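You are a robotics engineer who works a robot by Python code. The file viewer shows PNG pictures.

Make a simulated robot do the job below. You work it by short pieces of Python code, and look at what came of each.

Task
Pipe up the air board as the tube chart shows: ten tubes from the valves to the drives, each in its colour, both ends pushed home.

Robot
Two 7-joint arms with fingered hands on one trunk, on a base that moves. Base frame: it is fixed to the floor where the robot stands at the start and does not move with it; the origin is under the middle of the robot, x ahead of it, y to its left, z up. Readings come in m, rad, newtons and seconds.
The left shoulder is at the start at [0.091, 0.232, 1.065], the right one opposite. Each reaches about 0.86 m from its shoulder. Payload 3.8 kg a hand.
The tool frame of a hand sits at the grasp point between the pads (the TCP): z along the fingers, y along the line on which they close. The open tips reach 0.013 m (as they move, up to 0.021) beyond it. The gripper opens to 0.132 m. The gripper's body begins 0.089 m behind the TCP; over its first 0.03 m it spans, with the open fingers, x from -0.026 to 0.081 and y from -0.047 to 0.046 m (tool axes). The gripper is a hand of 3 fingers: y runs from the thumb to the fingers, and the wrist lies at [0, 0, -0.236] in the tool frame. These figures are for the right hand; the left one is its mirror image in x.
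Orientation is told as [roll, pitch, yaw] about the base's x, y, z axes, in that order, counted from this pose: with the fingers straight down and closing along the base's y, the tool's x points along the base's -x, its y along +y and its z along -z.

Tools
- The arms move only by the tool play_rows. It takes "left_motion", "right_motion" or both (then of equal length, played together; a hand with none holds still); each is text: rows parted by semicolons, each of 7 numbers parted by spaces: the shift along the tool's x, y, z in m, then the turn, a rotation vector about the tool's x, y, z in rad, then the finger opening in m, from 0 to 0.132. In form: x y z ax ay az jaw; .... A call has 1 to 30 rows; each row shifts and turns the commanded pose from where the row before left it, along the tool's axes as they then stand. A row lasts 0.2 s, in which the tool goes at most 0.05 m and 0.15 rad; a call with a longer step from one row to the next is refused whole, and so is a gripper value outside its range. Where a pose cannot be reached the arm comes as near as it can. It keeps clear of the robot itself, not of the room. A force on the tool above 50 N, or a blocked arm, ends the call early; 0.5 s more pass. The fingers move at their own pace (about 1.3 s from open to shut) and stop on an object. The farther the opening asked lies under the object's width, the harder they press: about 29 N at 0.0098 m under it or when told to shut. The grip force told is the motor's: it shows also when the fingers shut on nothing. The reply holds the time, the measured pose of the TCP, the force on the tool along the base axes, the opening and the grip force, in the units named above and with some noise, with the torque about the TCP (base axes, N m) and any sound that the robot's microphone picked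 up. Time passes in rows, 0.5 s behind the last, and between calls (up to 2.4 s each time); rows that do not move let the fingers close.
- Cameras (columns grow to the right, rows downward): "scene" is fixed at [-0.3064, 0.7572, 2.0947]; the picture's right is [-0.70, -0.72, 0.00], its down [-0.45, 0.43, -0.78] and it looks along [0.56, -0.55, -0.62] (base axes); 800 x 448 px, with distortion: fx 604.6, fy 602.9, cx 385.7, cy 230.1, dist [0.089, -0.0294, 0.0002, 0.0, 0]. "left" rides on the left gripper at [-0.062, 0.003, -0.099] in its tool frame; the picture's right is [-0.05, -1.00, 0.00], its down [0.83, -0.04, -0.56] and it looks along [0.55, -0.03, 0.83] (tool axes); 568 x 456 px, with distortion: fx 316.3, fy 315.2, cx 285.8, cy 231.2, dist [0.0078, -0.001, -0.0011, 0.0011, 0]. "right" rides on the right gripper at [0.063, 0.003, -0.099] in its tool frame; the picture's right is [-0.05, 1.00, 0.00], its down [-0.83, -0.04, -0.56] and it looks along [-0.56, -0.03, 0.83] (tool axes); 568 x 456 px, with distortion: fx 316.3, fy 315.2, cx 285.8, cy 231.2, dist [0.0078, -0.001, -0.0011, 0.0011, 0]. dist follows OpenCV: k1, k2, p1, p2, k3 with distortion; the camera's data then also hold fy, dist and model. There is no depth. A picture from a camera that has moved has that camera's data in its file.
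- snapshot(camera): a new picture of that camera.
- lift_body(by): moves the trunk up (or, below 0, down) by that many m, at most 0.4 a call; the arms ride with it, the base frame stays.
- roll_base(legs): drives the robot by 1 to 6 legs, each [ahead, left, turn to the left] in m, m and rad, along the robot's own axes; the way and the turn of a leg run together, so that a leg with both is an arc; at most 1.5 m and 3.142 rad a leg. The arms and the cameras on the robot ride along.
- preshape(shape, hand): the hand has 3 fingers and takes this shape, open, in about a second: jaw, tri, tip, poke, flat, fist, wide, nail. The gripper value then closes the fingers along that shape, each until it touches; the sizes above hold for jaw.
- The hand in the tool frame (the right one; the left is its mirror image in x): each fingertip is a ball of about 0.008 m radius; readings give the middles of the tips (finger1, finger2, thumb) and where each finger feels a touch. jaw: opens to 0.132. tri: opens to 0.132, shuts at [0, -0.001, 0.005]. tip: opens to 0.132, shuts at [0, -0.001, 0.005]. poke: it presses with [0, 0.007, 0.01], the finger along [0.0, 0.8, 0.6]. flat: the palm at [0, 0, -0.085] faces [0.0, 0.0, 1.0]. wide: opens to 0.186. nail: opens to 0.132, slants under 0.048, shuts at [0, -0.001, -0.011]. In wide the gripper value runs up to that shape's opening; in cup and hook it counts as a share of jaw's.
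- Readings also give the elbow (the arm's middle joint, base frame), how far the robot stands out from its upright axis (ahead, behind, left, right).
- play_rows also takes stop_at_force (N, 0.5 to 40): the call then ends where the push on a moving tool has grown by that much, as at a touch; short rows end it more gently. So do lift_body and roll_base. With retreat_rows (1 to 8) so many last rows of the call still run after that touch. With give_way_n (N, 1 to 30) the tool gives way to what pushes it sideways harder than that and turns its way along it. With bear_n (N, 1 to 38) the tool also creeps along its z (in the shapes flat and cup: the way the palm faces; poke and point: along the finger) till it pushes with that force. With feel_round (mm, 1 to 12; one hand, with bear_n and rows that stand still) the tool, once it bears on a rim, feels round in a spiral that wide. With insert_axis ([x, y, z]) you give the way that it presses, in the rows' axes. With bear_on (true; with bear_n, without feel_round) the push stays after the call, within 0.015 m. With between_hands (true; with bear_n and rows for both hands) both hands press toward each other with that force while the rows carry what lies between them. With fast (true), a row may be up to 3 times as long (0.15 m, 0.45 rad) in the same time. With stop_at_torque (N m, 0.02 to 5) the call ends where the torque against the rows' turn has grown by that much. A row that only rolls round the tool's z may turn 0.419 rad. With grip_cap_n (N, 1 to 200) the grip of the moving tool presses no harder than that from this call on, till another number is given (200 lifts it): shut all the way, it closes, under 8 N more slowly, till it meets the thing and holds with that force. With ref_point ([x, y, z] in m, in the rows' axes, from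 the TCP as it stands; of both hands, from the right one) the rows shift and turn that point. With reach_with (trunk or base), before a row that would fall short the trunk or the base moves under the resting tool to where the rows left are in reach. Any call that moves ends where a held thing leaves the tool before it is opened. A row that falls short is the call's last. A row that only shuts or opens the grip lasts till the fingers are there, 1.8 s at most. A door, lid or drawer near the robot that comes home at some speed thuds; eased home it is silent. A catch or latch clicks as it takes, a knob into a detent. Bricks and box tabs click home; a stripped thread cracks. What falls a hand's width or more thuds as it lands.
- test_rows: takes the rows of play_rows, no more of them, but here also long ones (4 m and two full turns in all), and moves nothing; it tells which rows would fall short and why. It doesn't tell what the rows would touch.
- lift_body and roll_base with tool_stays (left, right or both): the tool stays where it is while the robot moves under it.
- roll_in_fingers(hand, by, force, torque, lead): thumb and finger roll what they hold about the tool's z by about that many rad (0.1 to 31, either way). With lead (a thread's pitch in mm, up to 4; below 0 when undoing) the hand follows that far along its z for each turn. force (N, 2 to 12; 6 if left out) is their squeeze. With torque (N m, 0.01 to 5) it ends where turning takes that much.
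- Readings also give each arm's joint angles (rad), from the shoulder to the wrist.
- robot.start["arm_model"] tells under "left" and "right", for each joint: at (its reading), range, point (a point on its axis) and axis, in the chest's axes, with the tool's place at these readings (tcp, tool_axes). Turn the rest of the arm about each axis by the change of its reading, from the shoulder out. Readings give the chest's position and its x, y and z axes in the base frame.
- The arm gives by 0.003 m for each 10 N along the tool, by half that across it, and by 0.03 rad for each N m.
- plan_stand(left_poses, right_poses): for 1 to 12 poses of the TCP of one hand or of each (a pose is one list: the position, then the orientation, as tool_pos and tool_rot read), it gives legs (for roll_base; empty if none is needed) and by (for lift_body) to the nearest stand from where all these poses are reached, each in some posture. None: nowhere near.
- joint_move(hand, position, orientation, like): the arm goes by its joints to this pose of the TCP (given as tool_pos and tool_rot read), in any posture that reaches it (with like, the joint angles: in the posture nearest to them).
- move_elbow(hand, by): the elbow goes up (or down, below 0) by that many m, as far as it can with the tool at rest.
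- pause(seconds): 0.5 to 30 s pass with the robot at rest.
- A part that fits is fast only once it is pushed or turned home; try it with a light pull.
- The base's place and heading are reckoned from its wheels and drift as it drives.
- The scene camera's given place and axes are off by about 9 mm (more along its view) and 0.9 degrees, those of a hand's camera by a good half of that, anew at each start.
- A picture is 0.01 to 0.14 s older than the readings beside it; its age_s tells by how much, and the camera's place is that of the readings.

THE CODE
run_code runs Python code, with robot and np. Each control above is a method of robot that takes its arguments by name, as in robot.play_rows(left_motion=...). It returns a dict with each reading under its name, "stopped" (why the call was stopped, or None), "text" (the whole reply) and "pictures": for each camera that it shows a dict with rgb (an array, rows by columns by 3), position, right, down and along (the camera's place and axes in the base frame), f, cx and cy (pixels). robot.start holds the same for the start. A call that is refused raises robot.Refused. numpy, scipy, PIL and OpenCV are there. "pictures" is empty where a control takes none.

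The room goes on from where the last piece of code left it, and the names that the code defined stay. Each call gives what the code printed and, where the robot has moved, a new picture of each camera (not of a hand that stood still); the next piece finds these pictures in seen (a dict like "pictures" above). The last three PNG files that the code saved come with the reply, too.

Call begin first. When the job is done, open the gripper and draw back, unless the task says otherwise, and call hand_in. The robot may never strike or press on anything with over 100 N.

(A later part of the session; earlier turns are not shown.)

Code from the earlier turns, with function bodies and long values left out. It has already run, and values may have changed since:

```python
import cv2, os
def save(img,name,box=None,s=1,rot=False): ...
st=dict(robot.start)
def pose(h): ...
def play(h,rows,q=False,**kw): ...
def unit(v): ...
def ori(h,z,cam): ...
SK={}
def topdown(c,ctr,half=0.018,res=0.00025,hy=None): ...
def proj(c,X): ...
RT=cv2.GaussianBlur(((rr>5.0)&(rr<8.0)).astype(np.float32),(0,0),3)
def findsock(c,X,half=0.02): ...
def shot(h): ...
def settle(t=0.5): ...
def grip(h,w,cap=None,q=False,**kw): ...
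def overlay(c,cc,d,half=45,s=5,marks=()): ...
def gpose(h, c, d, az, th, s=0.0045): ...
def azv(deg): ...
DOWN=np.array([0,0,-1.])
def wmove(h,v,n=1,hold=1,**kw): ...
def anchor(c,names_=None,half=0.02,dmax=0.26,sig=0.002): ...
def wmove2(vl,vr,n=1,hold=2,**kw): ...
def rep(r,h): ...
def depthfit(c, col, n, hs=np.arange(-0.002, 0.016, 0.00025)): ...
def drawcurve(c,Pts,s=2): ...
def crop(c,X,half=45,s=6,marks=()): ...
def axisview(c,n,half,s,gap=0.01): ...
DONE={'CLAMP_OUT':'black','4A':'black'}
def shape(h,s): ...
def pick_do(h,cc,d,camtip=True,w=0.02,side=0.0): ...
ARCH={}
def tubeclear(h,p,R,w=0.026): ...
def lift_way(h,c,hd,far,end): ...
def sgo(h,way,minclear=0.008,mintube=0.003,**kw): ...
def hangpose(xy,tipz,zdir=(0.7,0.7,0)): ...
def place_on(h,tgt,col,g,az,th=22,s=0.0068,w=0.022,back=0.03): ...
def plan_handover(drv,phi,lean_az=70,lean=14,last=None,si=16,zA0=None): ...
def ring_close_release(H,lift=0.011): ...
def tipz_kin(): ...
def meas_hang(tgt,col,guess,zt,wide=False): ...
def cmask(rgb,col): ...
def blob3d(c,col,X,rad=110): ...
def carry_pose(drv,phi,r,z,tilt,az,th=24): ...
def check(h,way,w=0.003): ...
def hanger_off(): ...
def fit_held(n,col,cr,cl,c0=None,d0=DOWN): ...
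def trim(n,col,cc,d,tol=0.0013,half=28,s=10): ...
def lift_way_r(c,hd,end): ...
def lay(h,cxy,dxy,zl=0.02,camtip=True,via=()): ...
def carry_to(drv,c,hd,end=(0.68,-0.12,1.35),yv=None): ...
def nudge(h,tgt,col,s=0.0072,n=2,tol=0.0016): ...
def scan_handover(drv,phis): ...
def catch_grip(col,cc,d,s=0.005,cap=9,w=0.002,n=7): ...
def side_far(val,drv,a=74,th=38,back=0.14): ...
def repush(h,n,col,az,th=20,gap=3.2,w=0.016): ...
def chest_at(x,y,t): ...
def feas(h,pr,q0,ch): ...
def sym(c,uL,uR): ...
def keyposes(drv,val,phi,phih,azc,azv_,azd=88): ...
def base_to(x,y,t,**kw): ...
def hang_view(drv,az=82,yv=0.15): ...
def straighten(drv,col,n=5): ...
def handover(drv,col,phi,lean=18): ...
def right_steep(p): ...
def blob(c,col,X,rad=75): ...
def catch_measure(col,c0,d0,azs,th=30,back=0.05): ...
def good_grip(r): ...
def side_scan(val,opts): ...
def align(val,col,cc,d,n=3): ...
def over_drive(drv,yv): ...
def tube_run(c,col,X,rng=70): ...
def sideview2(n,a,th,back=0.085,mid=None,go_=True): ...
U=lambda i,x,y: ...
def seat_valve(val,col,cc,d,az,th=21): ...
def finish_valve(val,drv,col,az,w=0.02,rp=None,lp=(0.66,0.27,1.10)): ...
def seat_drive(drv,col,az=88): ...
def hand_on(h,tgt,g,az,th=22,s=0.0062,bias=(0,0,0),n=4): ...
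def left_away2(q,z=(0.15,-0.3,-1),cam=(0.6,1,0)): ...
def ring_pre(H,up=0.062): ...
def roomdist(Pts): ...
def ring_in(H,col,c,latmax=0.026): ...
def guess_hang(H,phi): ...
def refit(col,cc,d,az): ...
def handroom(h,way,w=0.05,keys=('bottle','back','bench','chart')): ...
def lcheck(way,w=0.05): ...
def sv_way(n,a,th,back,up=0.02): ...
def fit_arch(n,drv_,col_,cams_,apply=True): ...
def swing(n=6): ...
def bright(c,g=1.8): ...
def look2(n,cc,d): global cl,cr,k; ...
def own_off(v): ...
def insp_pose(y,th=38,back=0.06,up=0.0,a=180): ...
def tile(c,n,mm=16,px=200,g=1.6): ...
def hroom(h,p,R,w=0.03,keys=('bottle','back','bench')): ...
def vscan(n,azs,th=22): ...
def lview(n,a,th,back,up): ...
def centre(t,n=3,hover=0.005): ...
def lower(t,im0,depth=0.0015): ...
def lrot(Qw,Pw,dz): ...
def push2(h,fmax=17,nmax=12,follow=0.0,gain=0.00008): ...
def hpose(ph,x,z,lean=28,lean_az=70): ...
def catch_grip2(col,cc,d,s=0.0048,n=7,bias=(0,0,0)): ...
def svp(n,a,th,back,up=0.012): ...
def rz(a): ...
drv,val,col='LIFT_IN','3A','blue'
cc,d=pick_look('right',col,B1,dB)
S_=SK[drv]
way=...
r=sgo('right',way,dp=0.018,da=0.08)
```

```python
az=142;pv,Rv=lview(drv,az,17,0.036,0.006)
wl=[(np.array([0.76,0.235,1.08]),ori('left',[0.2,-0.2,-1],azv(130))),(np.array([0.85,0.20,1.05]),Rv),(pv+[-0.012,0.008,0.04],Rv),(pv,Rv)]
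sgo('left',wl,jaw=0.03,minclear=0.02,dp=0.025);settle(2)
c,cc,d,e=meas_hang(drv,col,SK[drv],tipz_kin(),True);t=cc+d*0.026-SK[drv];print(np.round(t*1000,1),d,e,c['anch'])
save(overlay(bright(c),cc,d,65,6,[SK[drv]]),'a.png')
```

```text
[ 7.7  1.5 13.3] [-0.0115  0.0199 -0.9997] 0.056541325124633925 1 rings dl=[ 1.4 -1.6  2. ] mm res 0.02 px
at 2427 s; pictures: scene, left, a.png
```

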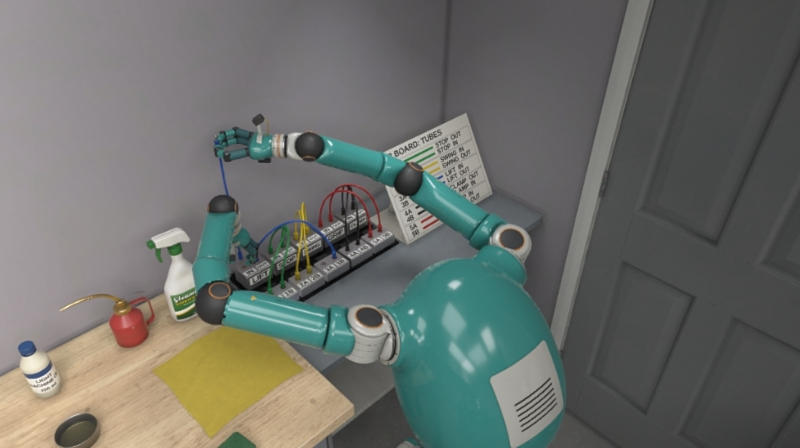

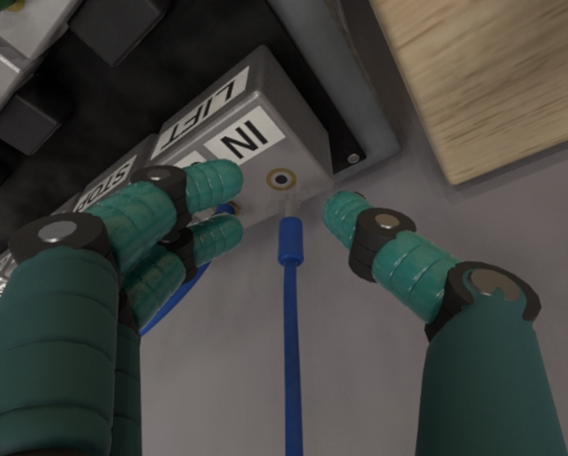

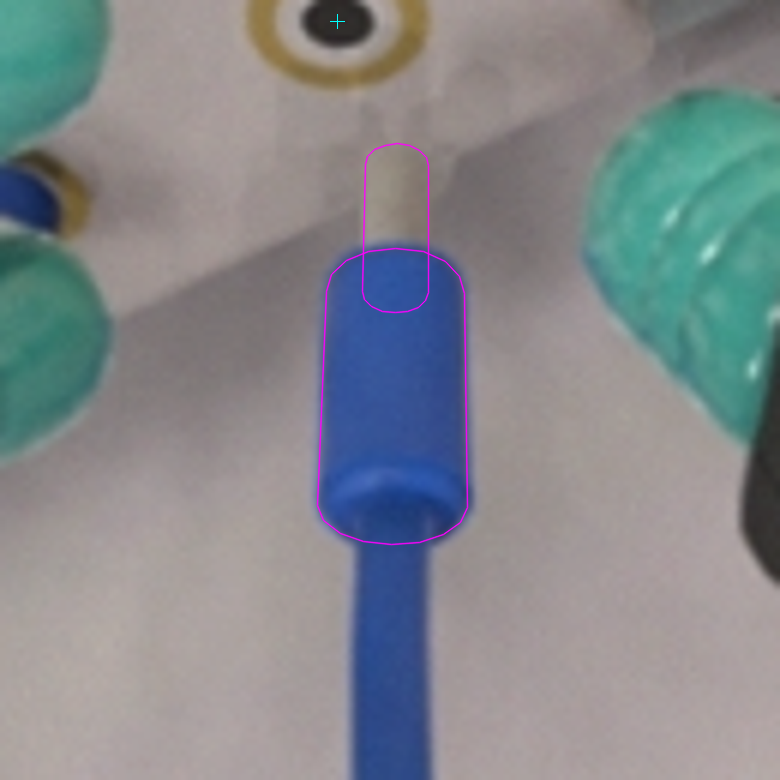

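```python
_findsock=findsock
def findsock(c,X,half=0.02):
    u=proj(c,X)[0]
    if np.linalg.norm(np.array(X)-SK[PART])>1e-6: return _findsock(c,X,half)
    if not(12<u[0]<556 and 12<u[1]<444): return None
    half=0.017;im,uv=topdown(c,X,half);im=im.astype(np.float32);y=np.clip((im[...,0]+im[...,1])/2-im[...,2],0,None)
    v=unit((c['position']-X)*[1,1,0]);n=RT.shape[0];I,J=np.mgrid[:n,:n];dx,dy=-(I-40.),-(J-40.);rr=np.hypot(dx,dy)+1e-6
    M=(((dx*v[0]+dy*v[1])/rr>-0.35)&(rr>17)).astype(np.float32)
    m=np.nan_to_num(cv2.matchTemplate(y,RT.astype(np.float32),cv2.TM_CCOEFF_NORMED,mask=M),nan=0,posinf=0,neginf=0);i,j=np.unravel_index(m.argmax(),m.shape)
    if i in(0,m.shape[0]-1) or j in(0,m.shape[1]-1): return None
    di=(m[i-1,j]-m[i+1,j])/(2*(m[i-1,j]-2*m[i,j]+m[i+1,j]));dj=(m[i,j-1]-m[i,j+1])/(2*(m[i,j-1]-2*m[i,j]+m[i,j+1]))
    Xn=np.array(X)+[half-(i+di+40)*0.00025,half-(j+dj+40)*0.00025,0];return proj(c,Xn)[0],m[i,j]+0.1,Xn
PART='LIFT_IN';c=shot('left');print(RT.shape,findsock(c,SK[PART]),_findsock(c,SK[PART]))
t,im0=centre(t,4,0.004);save(im0,'a.png')
```

```text
(81, 81) (array([280.8773, 178.2056]), np.float32(1.037199), array([0.9437, 0.1565, 0.9115])) (array([280.8089, 179.1852]), np.float32(0.86661863), array([0.9443, 0.1561, 0.9115]))
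[ 2.  -0.3  4.1] [-0.0162  0.035  -0.9993] 0.06 1 rings dl=[ 1.7 -1.9  2.4] mm res 0.03 px
[-2.7  0.6  4.6] [-0.0017  0.0244 -0.9997] 0.06 1 rings dl=[ 1.7 -1.9  2.4] mm res 0.03 px
[-2.3  0.2  3.6] [-0.0148  0.0275 -0.9995] 0.05 1 rings dl=[ 1.7 -2.   2.4] mm res 0.03 px
[-0.2  0.   1.7] [-0.0262  0.0343 -0.9991] 0.06 1 rings dl=[ 1.7 -1.9  2.4] mm res 0.03 px
at 2447 s; pictures: scene, right, a.png
```

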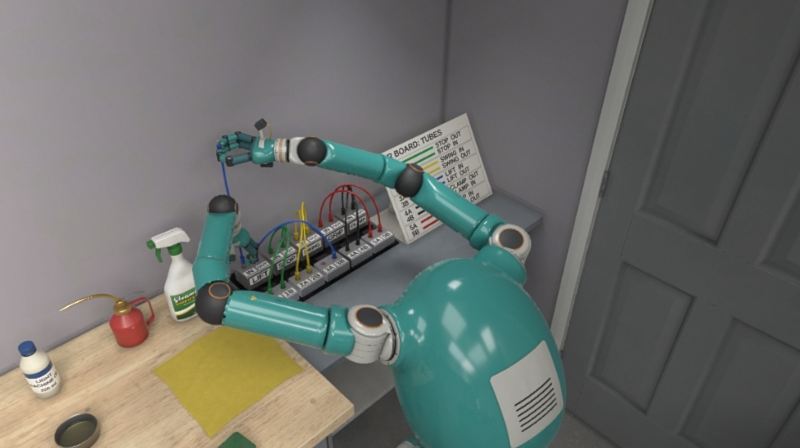

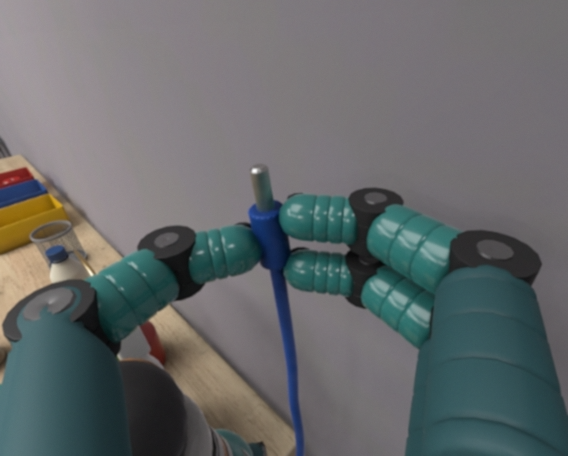

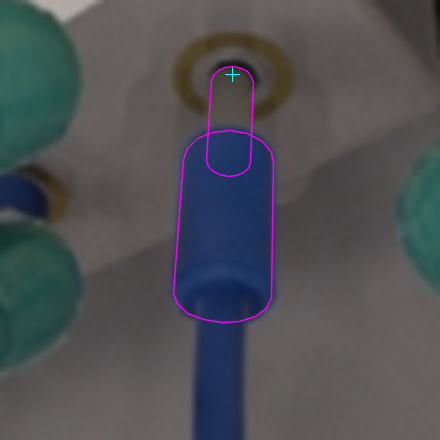

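```python
_fs2=findsock
def findsock(c,X,half=0.02):
    f=_fs2(c,X,half)
    if f is None or np.linalg.norm(np.array(X)-SK[PART])>1e-6: return f
    Xn=f[2]-unit((c['position']-X)*[1,1,0])*0.0007;return proj(c,Xn)[0],f[1],Xn
c,cc,d,e=meas_hang(drv,col,SK[drv],tipz_kin());t=cc+d*0.026-SK[drv];print(np.round(t*1000,1),c['anch'])
lower(t*[0.5,0.5,1],overlay(c,cc,d,55,4,[SK[drv]]),0.002)
c=anchor(shot('left'));print(c['anch']);save(crop(bright(c,2),SK[drv]+[0,0,0.006],26,11,[SK[drv]])[0],'b.png')
```

```text
[-0.8  0.4  1.7] 1 rings dl=[ 1.4 -1.7  2. ] mm res 0.02 px
 down: tip if on top [0.1 0.3 0. ] gap if in mouth 15.2 [-0.0055  0.0028 -1.    ] kin 0.0004
1 rings dl=[ 1.4 -1.7  2. ] mm res 0.02 px
at 2449 s; pictures: scene, a.png, b.png
```

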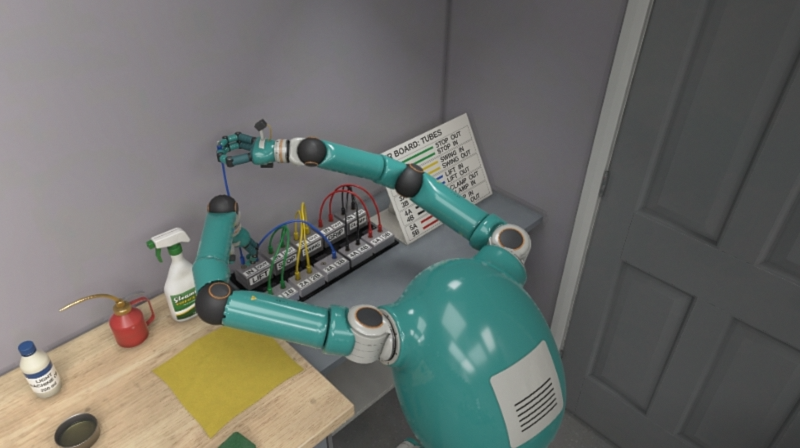

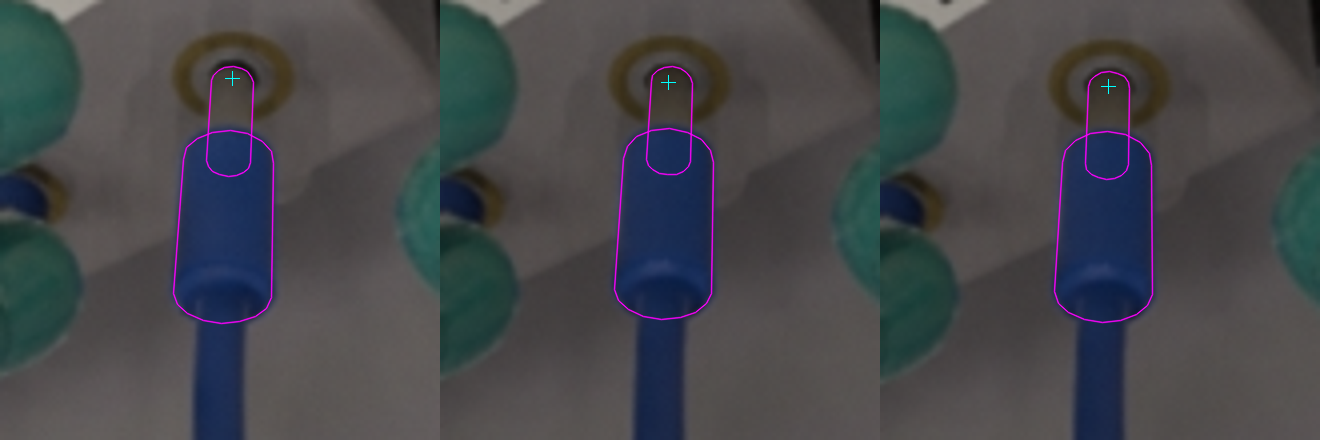

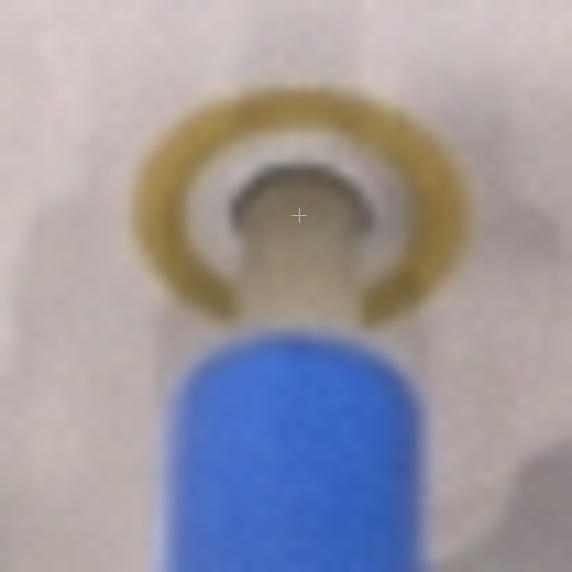

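```python
for i in range(3):
    wmove('right',[0,0,-0.0013],1,2);settle();c=anchor(shot('left'));g,c2,d2=depthfit(c,col,drv);kin=tipz_kin()-SK[drv][2];print('gap %.1f'%g,d2,'kin %.1f'%(kin*1000))
    if kin<-0.002: break
save(np.hstack([overlay(bright(c,2),c2,d2,52,5,[SK[drv]]),crop(bright(c,2),SK[drv]+[0,0,0.006],26,10,[SK[drv]])[0]]),'b.png')
```

```text
gap 14.7 [-0.0005  0.0153 -0.9999] kin -1.4
gap 14.1 [-0.008   0.0004 -1.    ] kin -1.0
gap 13.3 [-0.0038  0.004  -1.    ] kin -2.7
at 2453 s; pictures: scene, right, b.png
```

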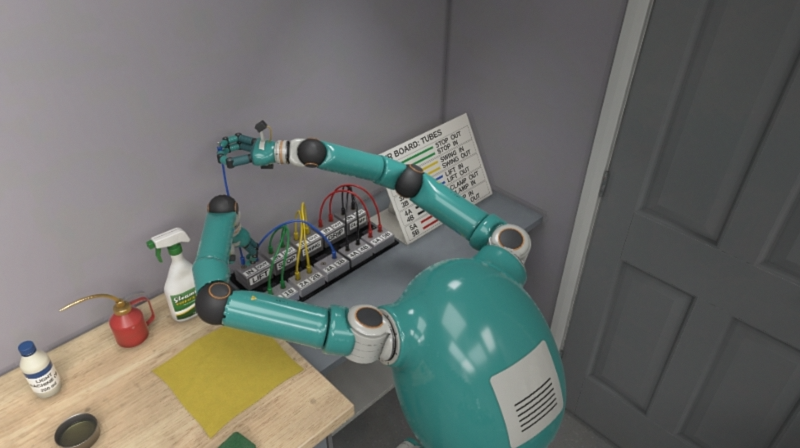

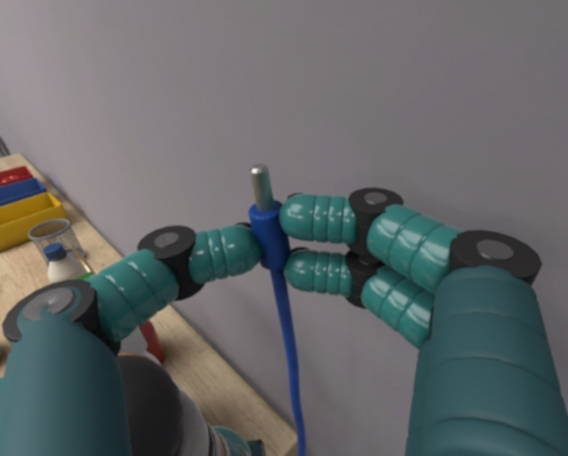

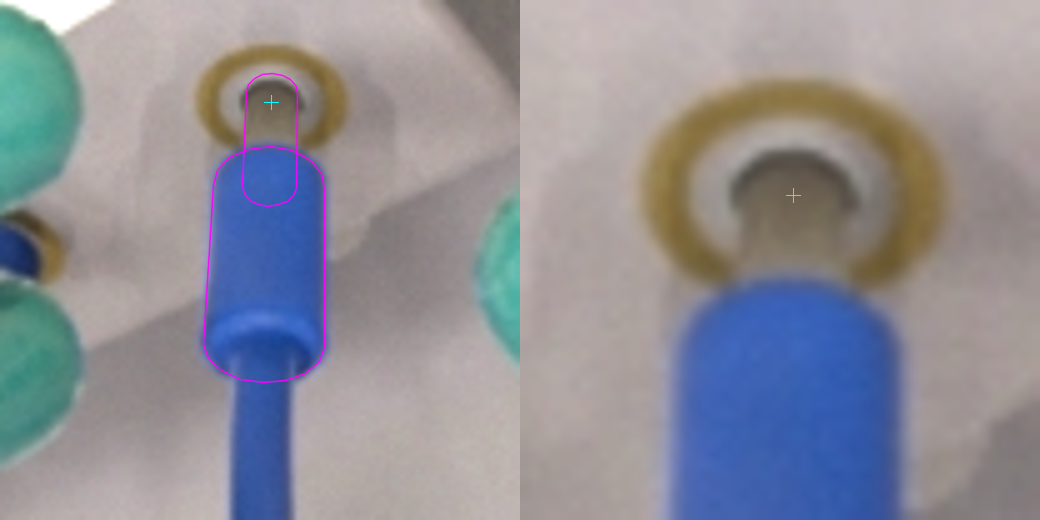

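```python
pg,Rg=gpose('left',SK[drv]+[0,0,0.0245],DOWN,azv(az),np.radians(22),0.0062);lcheck([(pg+azv(az)*0.022+[0,0,0.006],Rg),(pg,Rg),(pg-[0,0,0.022],Rg)],0.022)
im,g=place_on('left',drv,col,13.3,az,s=0.0065,back=0.022)
c=hand_on('left',drv,13.3,az,s=0.0065,bias=azv(az)*0.0008+azv(az-90)*0.0003,n=5);im0=axisview(bright(c),drv,55,5,0.0133)
r=grip('left',0.002,cap=10,q=True);r=grip('left',0.002,q=True);rep(r,'left');print(r['left_fingertips'])
c=anchor(shot('left'));g,c2,d2=depthfit(c,col,drv);print(g,d2,c['anch'])
save(np.hstack([im0,axisview(bright(c),drv,55,5,0.0133)]),'a.png')
```

```text
m 0.75 e 0.000 arm 0.032 fore-bottle hand (0.039, 'bottle') tubes 0.009 every row is in reach
 hand error [-0.7 -2.9 -0.4] gap 12.7 [ 0.0004  0.0532 -0.9986] 1 rings dl=[ 0.8 -2.1  1.8] mm res 0.02 px
 hand error [-0.2 -3.7 -0.4] 1 rings dl=[ 0.8 -2.2  1.8] mm res 0.02 px
 hand error [0.9 0.5 0.4] 1 rings dl=[ 1.4 -1.6  2. ] mm res 0.02 px
  p [0.9461 0.1593 0.9449] F [-1.22, -0.16, 0.0] w 0.0023 g 8.7   [[-0.0063, 0.0068, 0.0086], [0.0061, 0.0042, 0.0032], [-0.0004, -0.0029, 0.0038]]
[[-0.0124, 0.01, 0.0046], [0.0121, 0.0078, 0.0053], [0.0005, -0.0102, 0.0042]]
12.943068299821938 [-0.0176 -0.0071 -0.9998] 1 rings dl=[ 1.5 -1.6  2.1] mm res 0.02 px
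at 2462 s; pictures: scene, left, a.png
```

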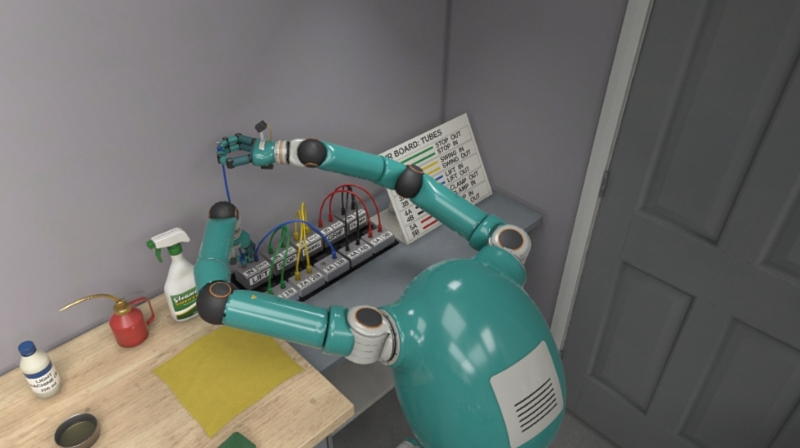

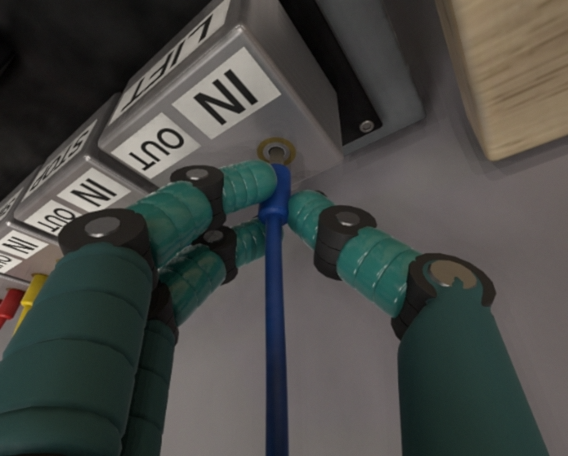

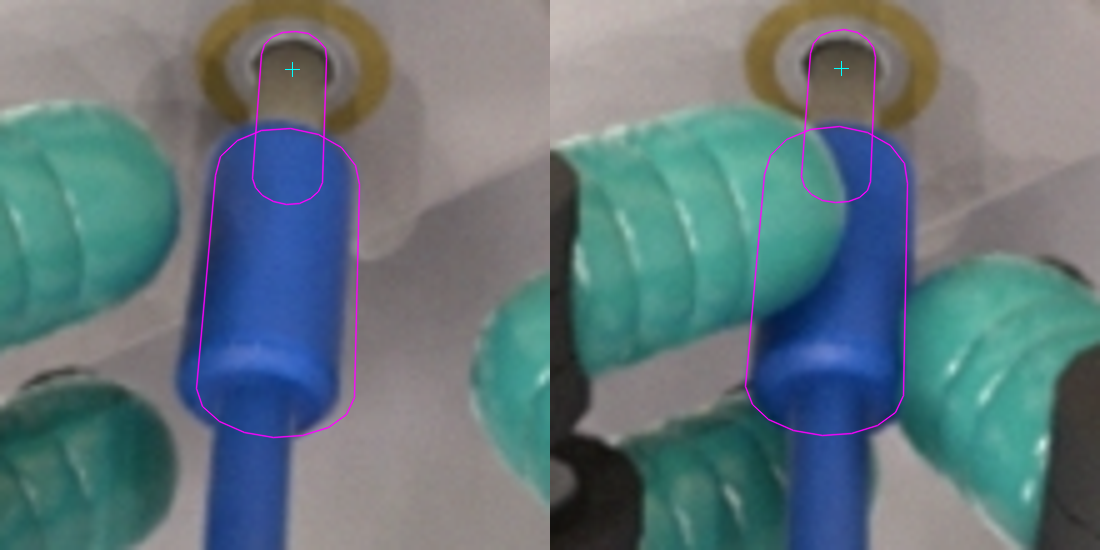

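```python
z0=pose('left')[0][2]
for i in range(2):
    r=wmove2([0,0,-0.003],[0,0,-0.003],1,2);F=np.array(r['left_mean force']);dz=(r['left_tool_pos'][2]-z0)*1000;print('%.1f'%dz,F)
c=anchor(shot('left'));im0=axisview(bright(c),drv,55,5,0.01)
if F[2]<6.5: sn=push2('left',follow=0.009);print(sn)
c=anchor(shot('left'));print(st['left_fingertips']);save(np.hstack([im0,axisview(bright(c),drv,55,5,0.0)]),'a.png');rep(st,'right')
```

```text
-1.1 [-2.1  -0.35  0.9 ]
-3.0 [-2.4  -0.73  3.14]
 push -3:3N, -4:7N, -5:9N, -7:12N, -11:11N snap, -12:15N, -12:16N, -13:19N | side [-2.  -0.2] w 4.5
True
[[-0.0127, 0.0115, 0.0055], [0.012, 0.0063, 0.005], [0.0004, -0.0081, 0.0036]]
  p [0.9454 0.165  1.2855] F [0.5, -0.4, 0.1] w 0.0066 g 6.6   None
at 2472 s; pictures: scene, right, left, a.png
```

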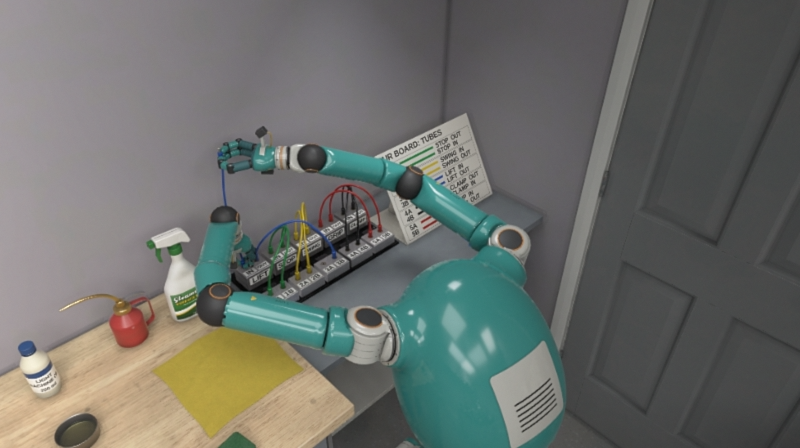

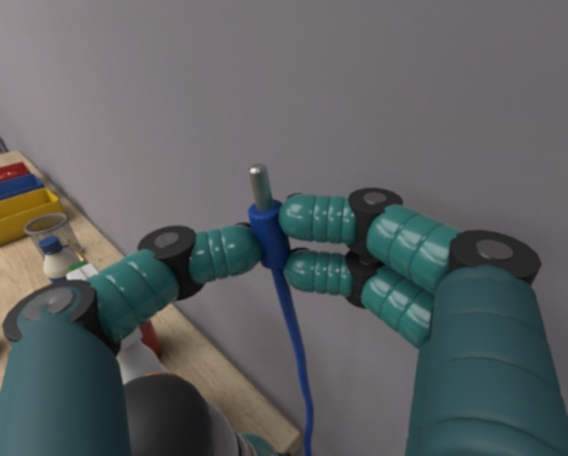

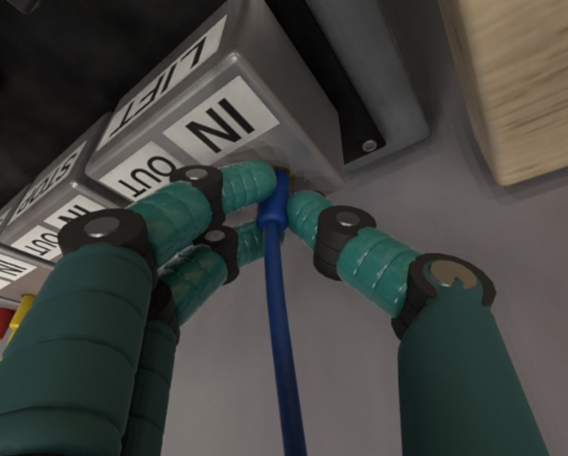

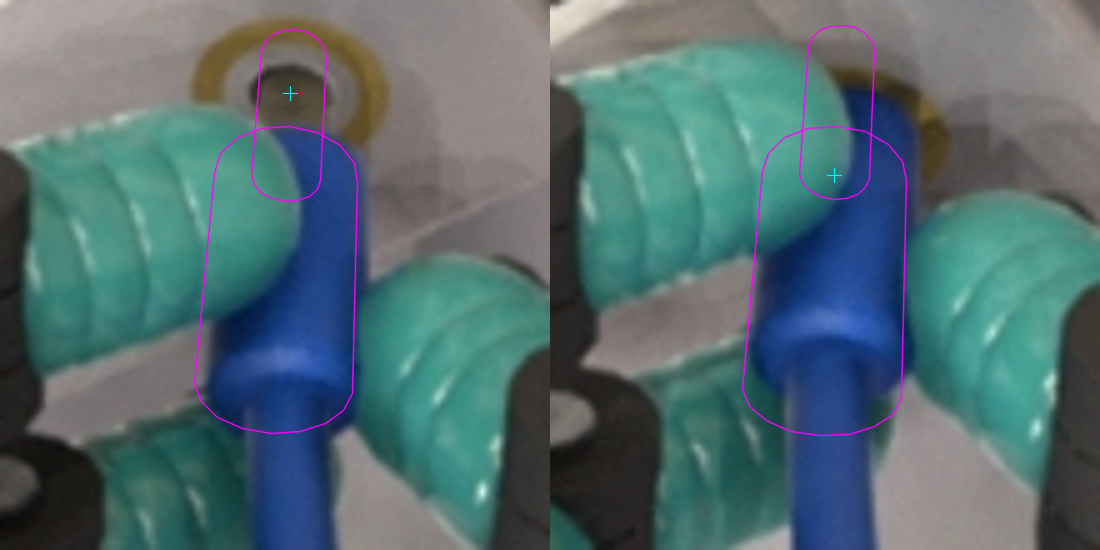

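```python
r=play('left',[[0,0,0,0,0,0,w] for w in (0.006,0.010,0.015,0.02,0.022,0.022,0.022)],q=True);print(r.get('left_touch'),r['left_mean force'])
wmove('left',[0,0,0.005],2,1);settle();c1=anchor(shot('left'));print(st.get('left_touch'))
p,R=pose('left');sgo('left',[(p+azv(az)*0.028+[0,0,0.005],R)],dp=0.01,minclear=0.015);settle();c=anchor(shot('left'));DONE[drv]=col
save(np.hstack([crop(bright(c_,2),SK[drv]+[0,0,0.008],40,7)[0] for c_ in (c1,c)]),'a.png')
p,R=pose('left')
for q,z,cam in (((0.925,0.225,1.20),(0.12,-0.12,-1),(1,0.5,0)),((0.93,0.22,1.18),(0.15,-0.15,-1),(1,0.3,0)),((0.92,0.22,1.17),(0.18,-0.15,-1),(1,0.6,0)),((0.925,0.21,1.16),(0.18,-0.2,-1),(1,0.4,0))):
    way=[(p+[-0.005,0.0,0.06],ori('left',[0.22,-0.14,-1],azv(145))),(np.array([0.905,0.185,1.11]),ori('left',[0.2,-0.12,-1],azv(135))),(np.array([0.905,0.20,1.16]),ori('left',[0.2,-0.12,-1],azv(90))),(np.array(q),ori('left',z,cam))];lcheck(way,0.03)
```

```text
[[-0.0162, 0.02, 0.0138], None, None] [0.3, 0.02, 1.2]
None
m 0.00 e 0.022 arm 0.033 cam-back hand (0.037, 'bottle') tubes 0.026 left hand would fall short: row 2, 3, 4 (row 2: the arm would meet the other arm; short by 0.089 m and 0.14 rad; another posture of the arm 
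m 0.04 e 0.000 arm 0.032 cam-back hand (0.033, 'bottle') tubes 0.026 left hand would fall short: row 2, 3, 4 (row 2: the arm would meet the other arm; short by 0.089 m and 0.14 rad; another posture of the arm 
m 0.09 e 0.000 arm 0.037 cam-bottle hand (0.03, 'bottle') tubes 0.026 left hand would fall short: row 2, 3, 4 (row 2: the arm would meet the other arm; short by 0.089 m and 0.14 rad; another posture of the arm 
m 0.11 e 0.000 arm 0.037 cam-bottle hand (0.031, 'bottle') tubes 0.026 left hand would fall short: row 2, 3, 4 (row 2: the arm would meet the other arm; short by 0.089 m and 0.14 rad; another posture of the arm
at 2477 s; pictures: scene, left, a.png
```

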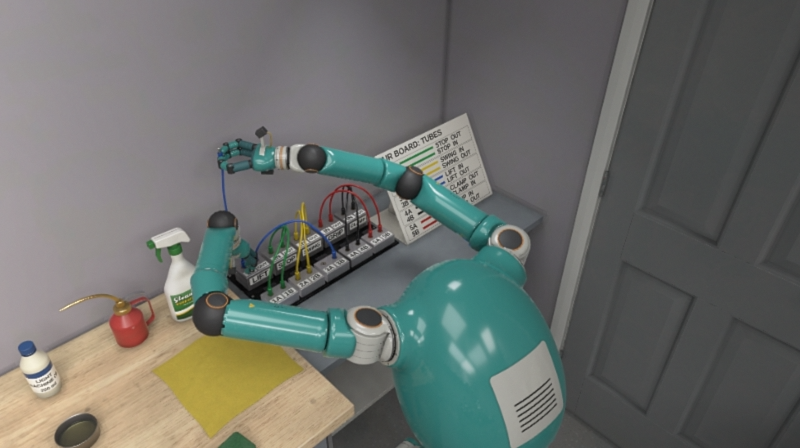

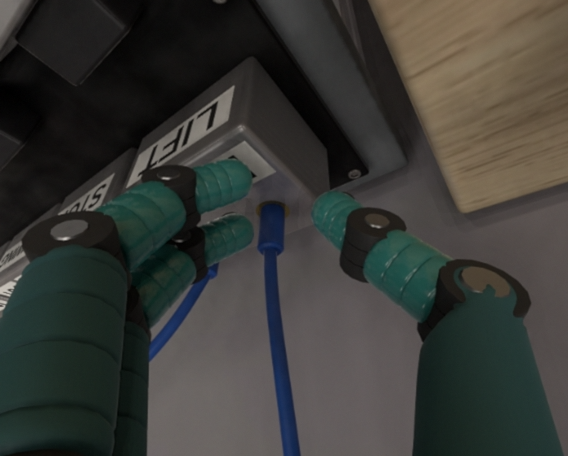

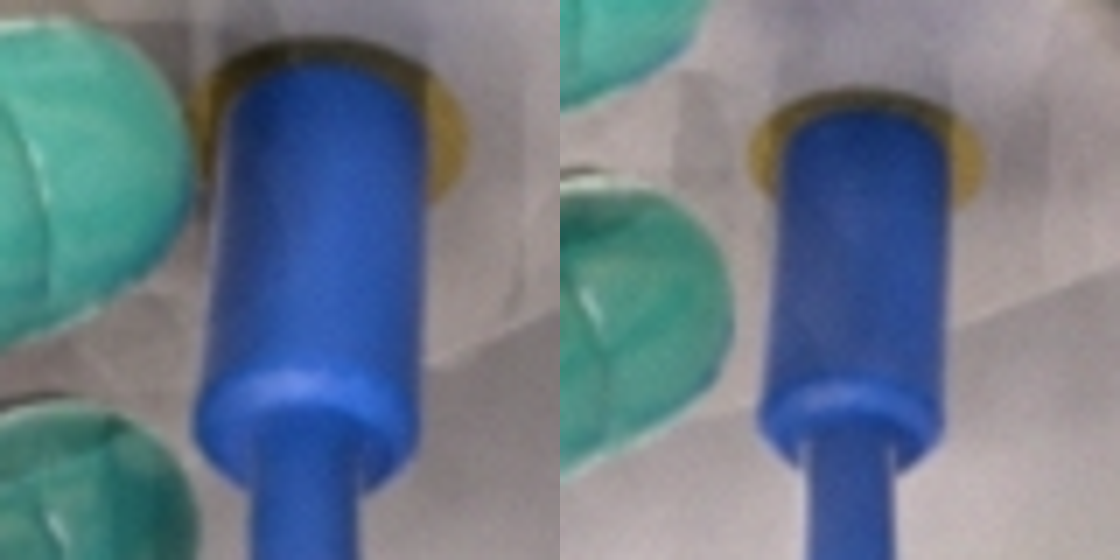

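```python
PART='3A'
p,R=pose('left')
wl=[(p+[-0.012,0.004,0.045],Rv),(np.array([0.85,0.20,1.05]),Rv),(np.array([0.76,0.25,1.08]),ori('left',[0.2,-0.2,-1],azv(125))),(np.array([0.69,0.33,1.11]),ori('left',[0.2,-0.25,-1],azv(100)))];lcheck(wl,0.03)
sgo('left',wl,jaw=0.03,minclear=0.015,dp=0.025);shape('left','nail');grip('left',0.045,q=True)
scan_handover(drv,(160,168,176,184))
```

```text
m 0.13 e 0.000 arm 0.033 cam-bottle hand (0.035, 'bottle') tubes 0.025 every row is in reach
track right margin 0.69 err 0.0000 clear 0.061 upper-chart [ 1.96  0.36 -1.28  1.76 -0.03 -0.51  0.73] [ 0.69 -0.28  1.02]
160 every row is in reach (np.float64(0.06104254484766686), '1A at z0.98 toolz -45') (np.float64(0.029179864724803255), '1A at z1.04 toolz 4')
track right margin 0.66 err 0.0000 clear 0.051 upper-chart [ 1.87  0.45 -1.2   1.81  0.19 -0.31  0.46] [ 0.69 -0.32  1.  ]
168 every row is in reach (np.float64(0.054338231696708664), '1A at z0.98 toolz -45') (np.float64(0.023082954781701453), '1A at z1.04 toolz 4')
track right margin 0.66 err 0.0000 clear 0.051 upper-chart [ 1.84  0.55 -1.17  1.81  1.   -0.13 -0.34] [ 0.68 -0.35  1.  ]
176 every row is in reach (np.float64(0.04839659852517851), '1B at z0.99 toolz -45') (np.float64(0.01737692772201809), '1B at z1.06 toolz 4')
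track right margin 0.70 err 0.0000 clear -0.042 upper-shelf [ 1.45  0.31 -0.63  1.74  1.62 -0.72 -1.29] [ 0.64 -0.32  0.88]
184 every row is in reach (np.float64(0.04015510940858863), '1B at z0.99 toolz -45') (np.float64(0.010138847445525234), '1B at z1.06 toolz 4')
at 2485 s; pictures: scene, left
```

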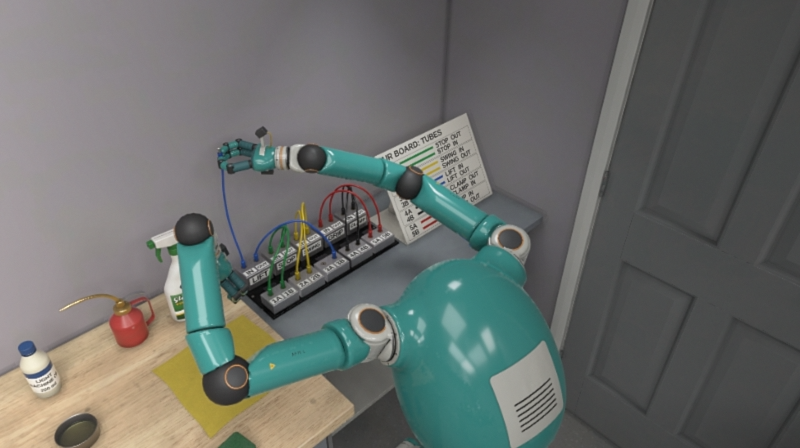

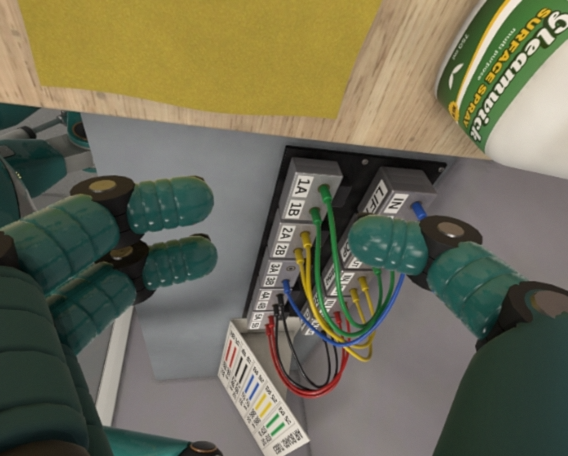

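```python
phi=163;H=plan_handover(drv,phi,lean=14);H['pre']=H['pr']-H['Rh'][:,2]*0.062;print(H['pr'],H['pre'],H['W'][:,2].max())
ARCH['new']=H['W']
for zt in (1.145,1.16):
    wl=[(np.array([0.74,0.29,zt]),ori('left',[0.25,-0.2,-1],azv(80))),(np.array([0.81,0.235,zt]),ori('left',[0.2,-0.15,-1],azv(40))),(np.array([0.875,0.195,zt-0.01]),ori('left',[0.05,-0.2,-1],azv(0))),(H['pre'],H['Rh'])];lcheck(wl,0.045)
ARCH.pop('new');lcheck(wl+[(H['pr'],H['Rh'])],0.045)
```

```text
[0.8823 0.1643 1.0569] [0.8874 0.1784 1.117 ] 1.0957370026019957
m 0.02 e 0.000 arm 0.050 cam-back hand (0.035, 'bottle') tubes 0.026 every row is in reach
m 0.00 e 0.003 arm 0.050 cam-back hand (0.035, 'bottle') tubes 0.026 every row is in reach
m 0.00 e 0.003 arm 0.050 cam-back hand (0.035, 'bottle') tubes 0.026 left hand would fall short: row 5 (row 5: the arm would meet the other arm; short by 0.045 m and 0.0 rad; the last pose is in reach with the
at 2485 s; pictures: scene
```

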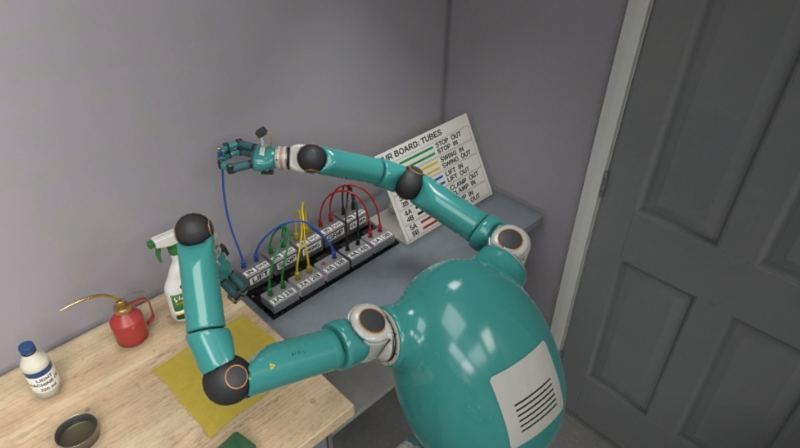

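```python
r=sgo('right',H['wayA'],dp=0.016,da=0.065);settle();rep(r,'right')
ARCH['new']=H['W'];zt=1.14
wl=[(np.array([0.74,0.29,zt]),ori('left',[0.33,-0.2,-1],azv(80))),(np.array([0.81,0.235,zt]),ori('left',[0.28,-0.15,-1],azv(40))),(np.array([0.872,0.195,zt-0.005]),ori('left',[0.12,-0.2,-1],azv(0))),(H['pre'],H['Rh'])];lcheck(wl,0.045)
ARCH.pop('new');
```

```text
p [0.742  0.2272 1.031 ] F [0.7, -0.1, -0.1] w 0.0065 g 5.9   [[0.011, 0.0042, -0.0089], [-0.0084, 0.0051, -0.0077], [0.0007, -0.0068, -0.0091]]
m 0.01 e 0.000 arm 0.050 cam-back hand (0.037, 'bottle') tubes 0.026 every row is in reach
at 2495 s; pictures: scene, right
```

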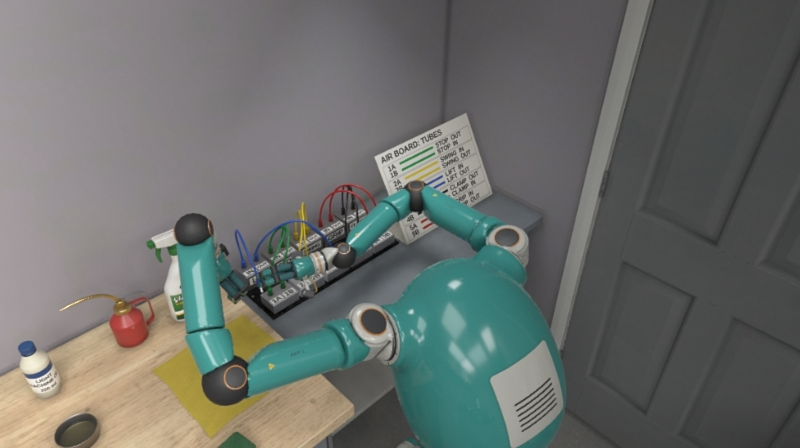

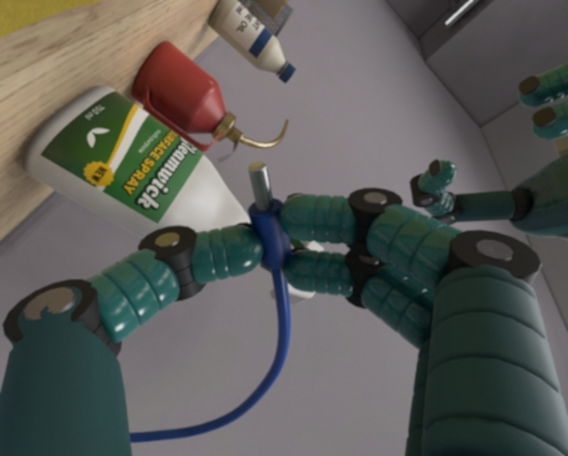

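```python
sgo('left',wl,jaw=0.045,minclear=0.02,dp=0.025);settle()
c=shot('left');cr=shot('right');save(np.hstack([drawcurve(c,H['W'],1),drawcurve(cr,H['W'],1)]),'a.png');rep(st,'right')
ok=ring_in(H,col,c);print(ok)
```

```text
p [0.7407 0.2277 1.0304] F [-0.2, -0.5, -0.5] w 0.0062 g 6.1   None
lat 0.0082 12 [(12, 261.5)] 13.3
track left margin 0.06 err 0.0000 clear 0.048 cam-back [ 2.4   1.27 -1.52  1.15 -1.02  1.81 -1.3 ] [0.64 0.34 1.19]
lat -0.0003 20 [(20, 289.5)] 21.1
True
at 2502 s; pictures: scene, left, a.png
```

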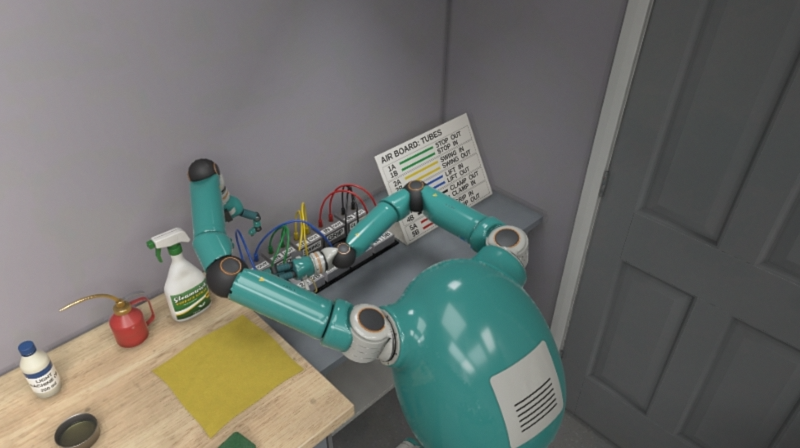

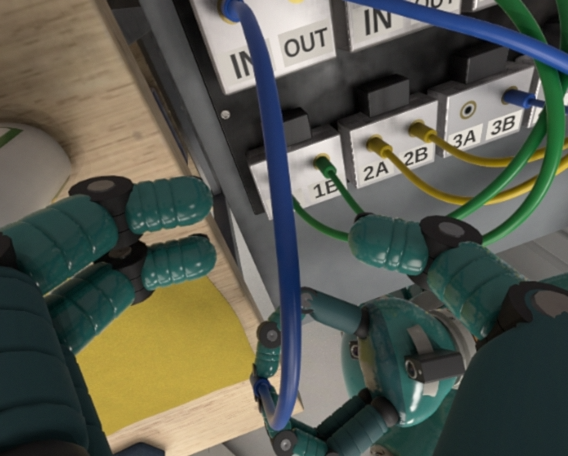

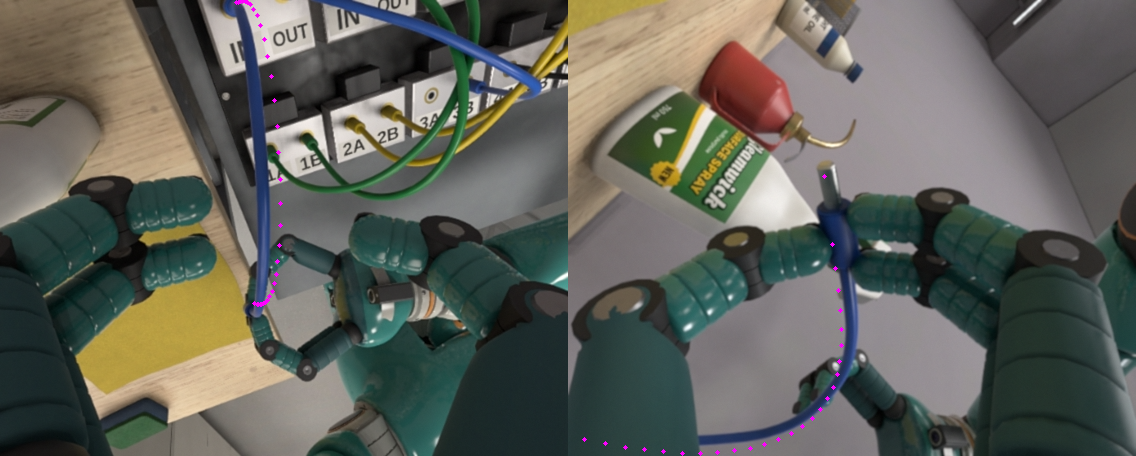

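```python
ring_close_release(H)
p,R=pose('right');way=[(p+[-0.03,-0.01,0.01],R),(np.array([0.655,0.07,1.06]),ori('right',[0.4,0.2,-1],azv(195)))];check('right',way,0.045)
for z in (0.15,0.16):
    print(z,[(ph,round(tubeclear('left',*hpose(ph,0.088,z),0.0)[0]*1000),tubeclear('left',*hpose(ph,0.088,z),0.0)[1][:2]) for ph in (180,190,200,205,212)])
```

```text
ring w 0.0003 None
track right margin 0.30 err 0.0001 clear 0.083 upper-chart [ 2.63  0.47 -1.18  1.77  1.74 -1.55  0.05] [ 0.63 -0.26  1.25]
 chart (np.float64(0.2605),) tubes (np.float64(0.06678883397780266), '1B at z0.98 toolz -45') every row is in reach
0.15 [(180, 26, '1A'), (190, 16, '1B'), (200, 4, '1B'), (205, -1, '1B'), (212, -7, '1B')]
0.16 [(180, 34, '1A'), (190, 22, '1B'), (200, 11, '1B'), (205, 7, '1B'), (212, 3, '1B')]
at 2512 s; pictures: scene, right, left
```

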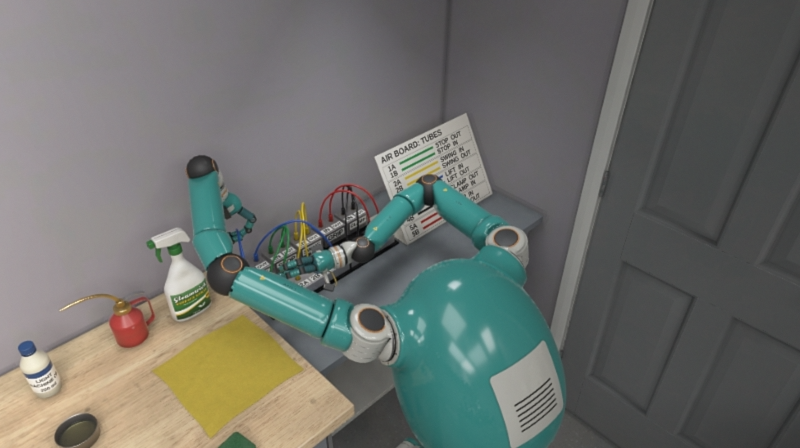

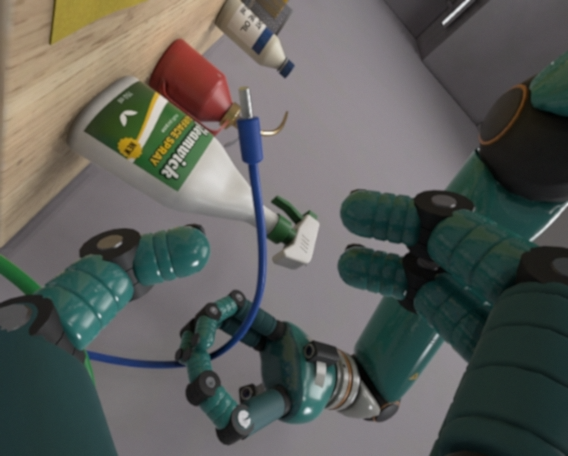

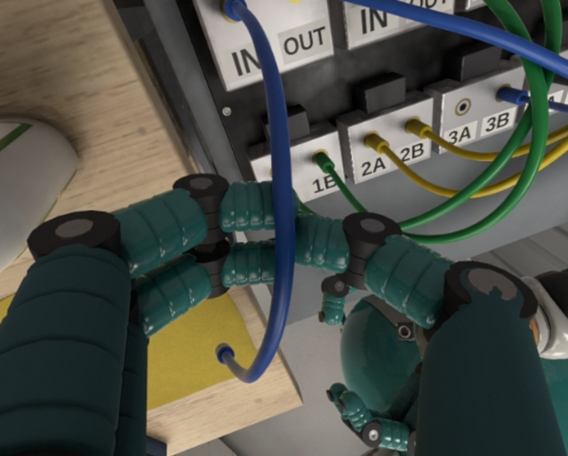

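```python
sgo('right',way,jaw=0.045);shape('right','jaw');grip('right',0.05,q=True)
wl=[hpose(178,0.068,0.16,24),hpose(195,0.075,0.162,26),hpose(208,0.082,0.160),hpose(208,0.085,0.147)];lcheck(wl,0.0)
sgo('left',wl,dp=0.008,da=0.05,mintube=-0.006,minclear=0.015);settle(2);phi=208
cl_=shot('left');cr=shot('right');save(np.hstack([cl_['rgb'],cr['rgb']]),'a.png')
```

```text
m 0.16 e 0.000 arm 0.051 cam-back hand (0.054, 'back') tubes -0.004 every row is in reach
at 2525 s; pictures: scene, right, left, a.png
```

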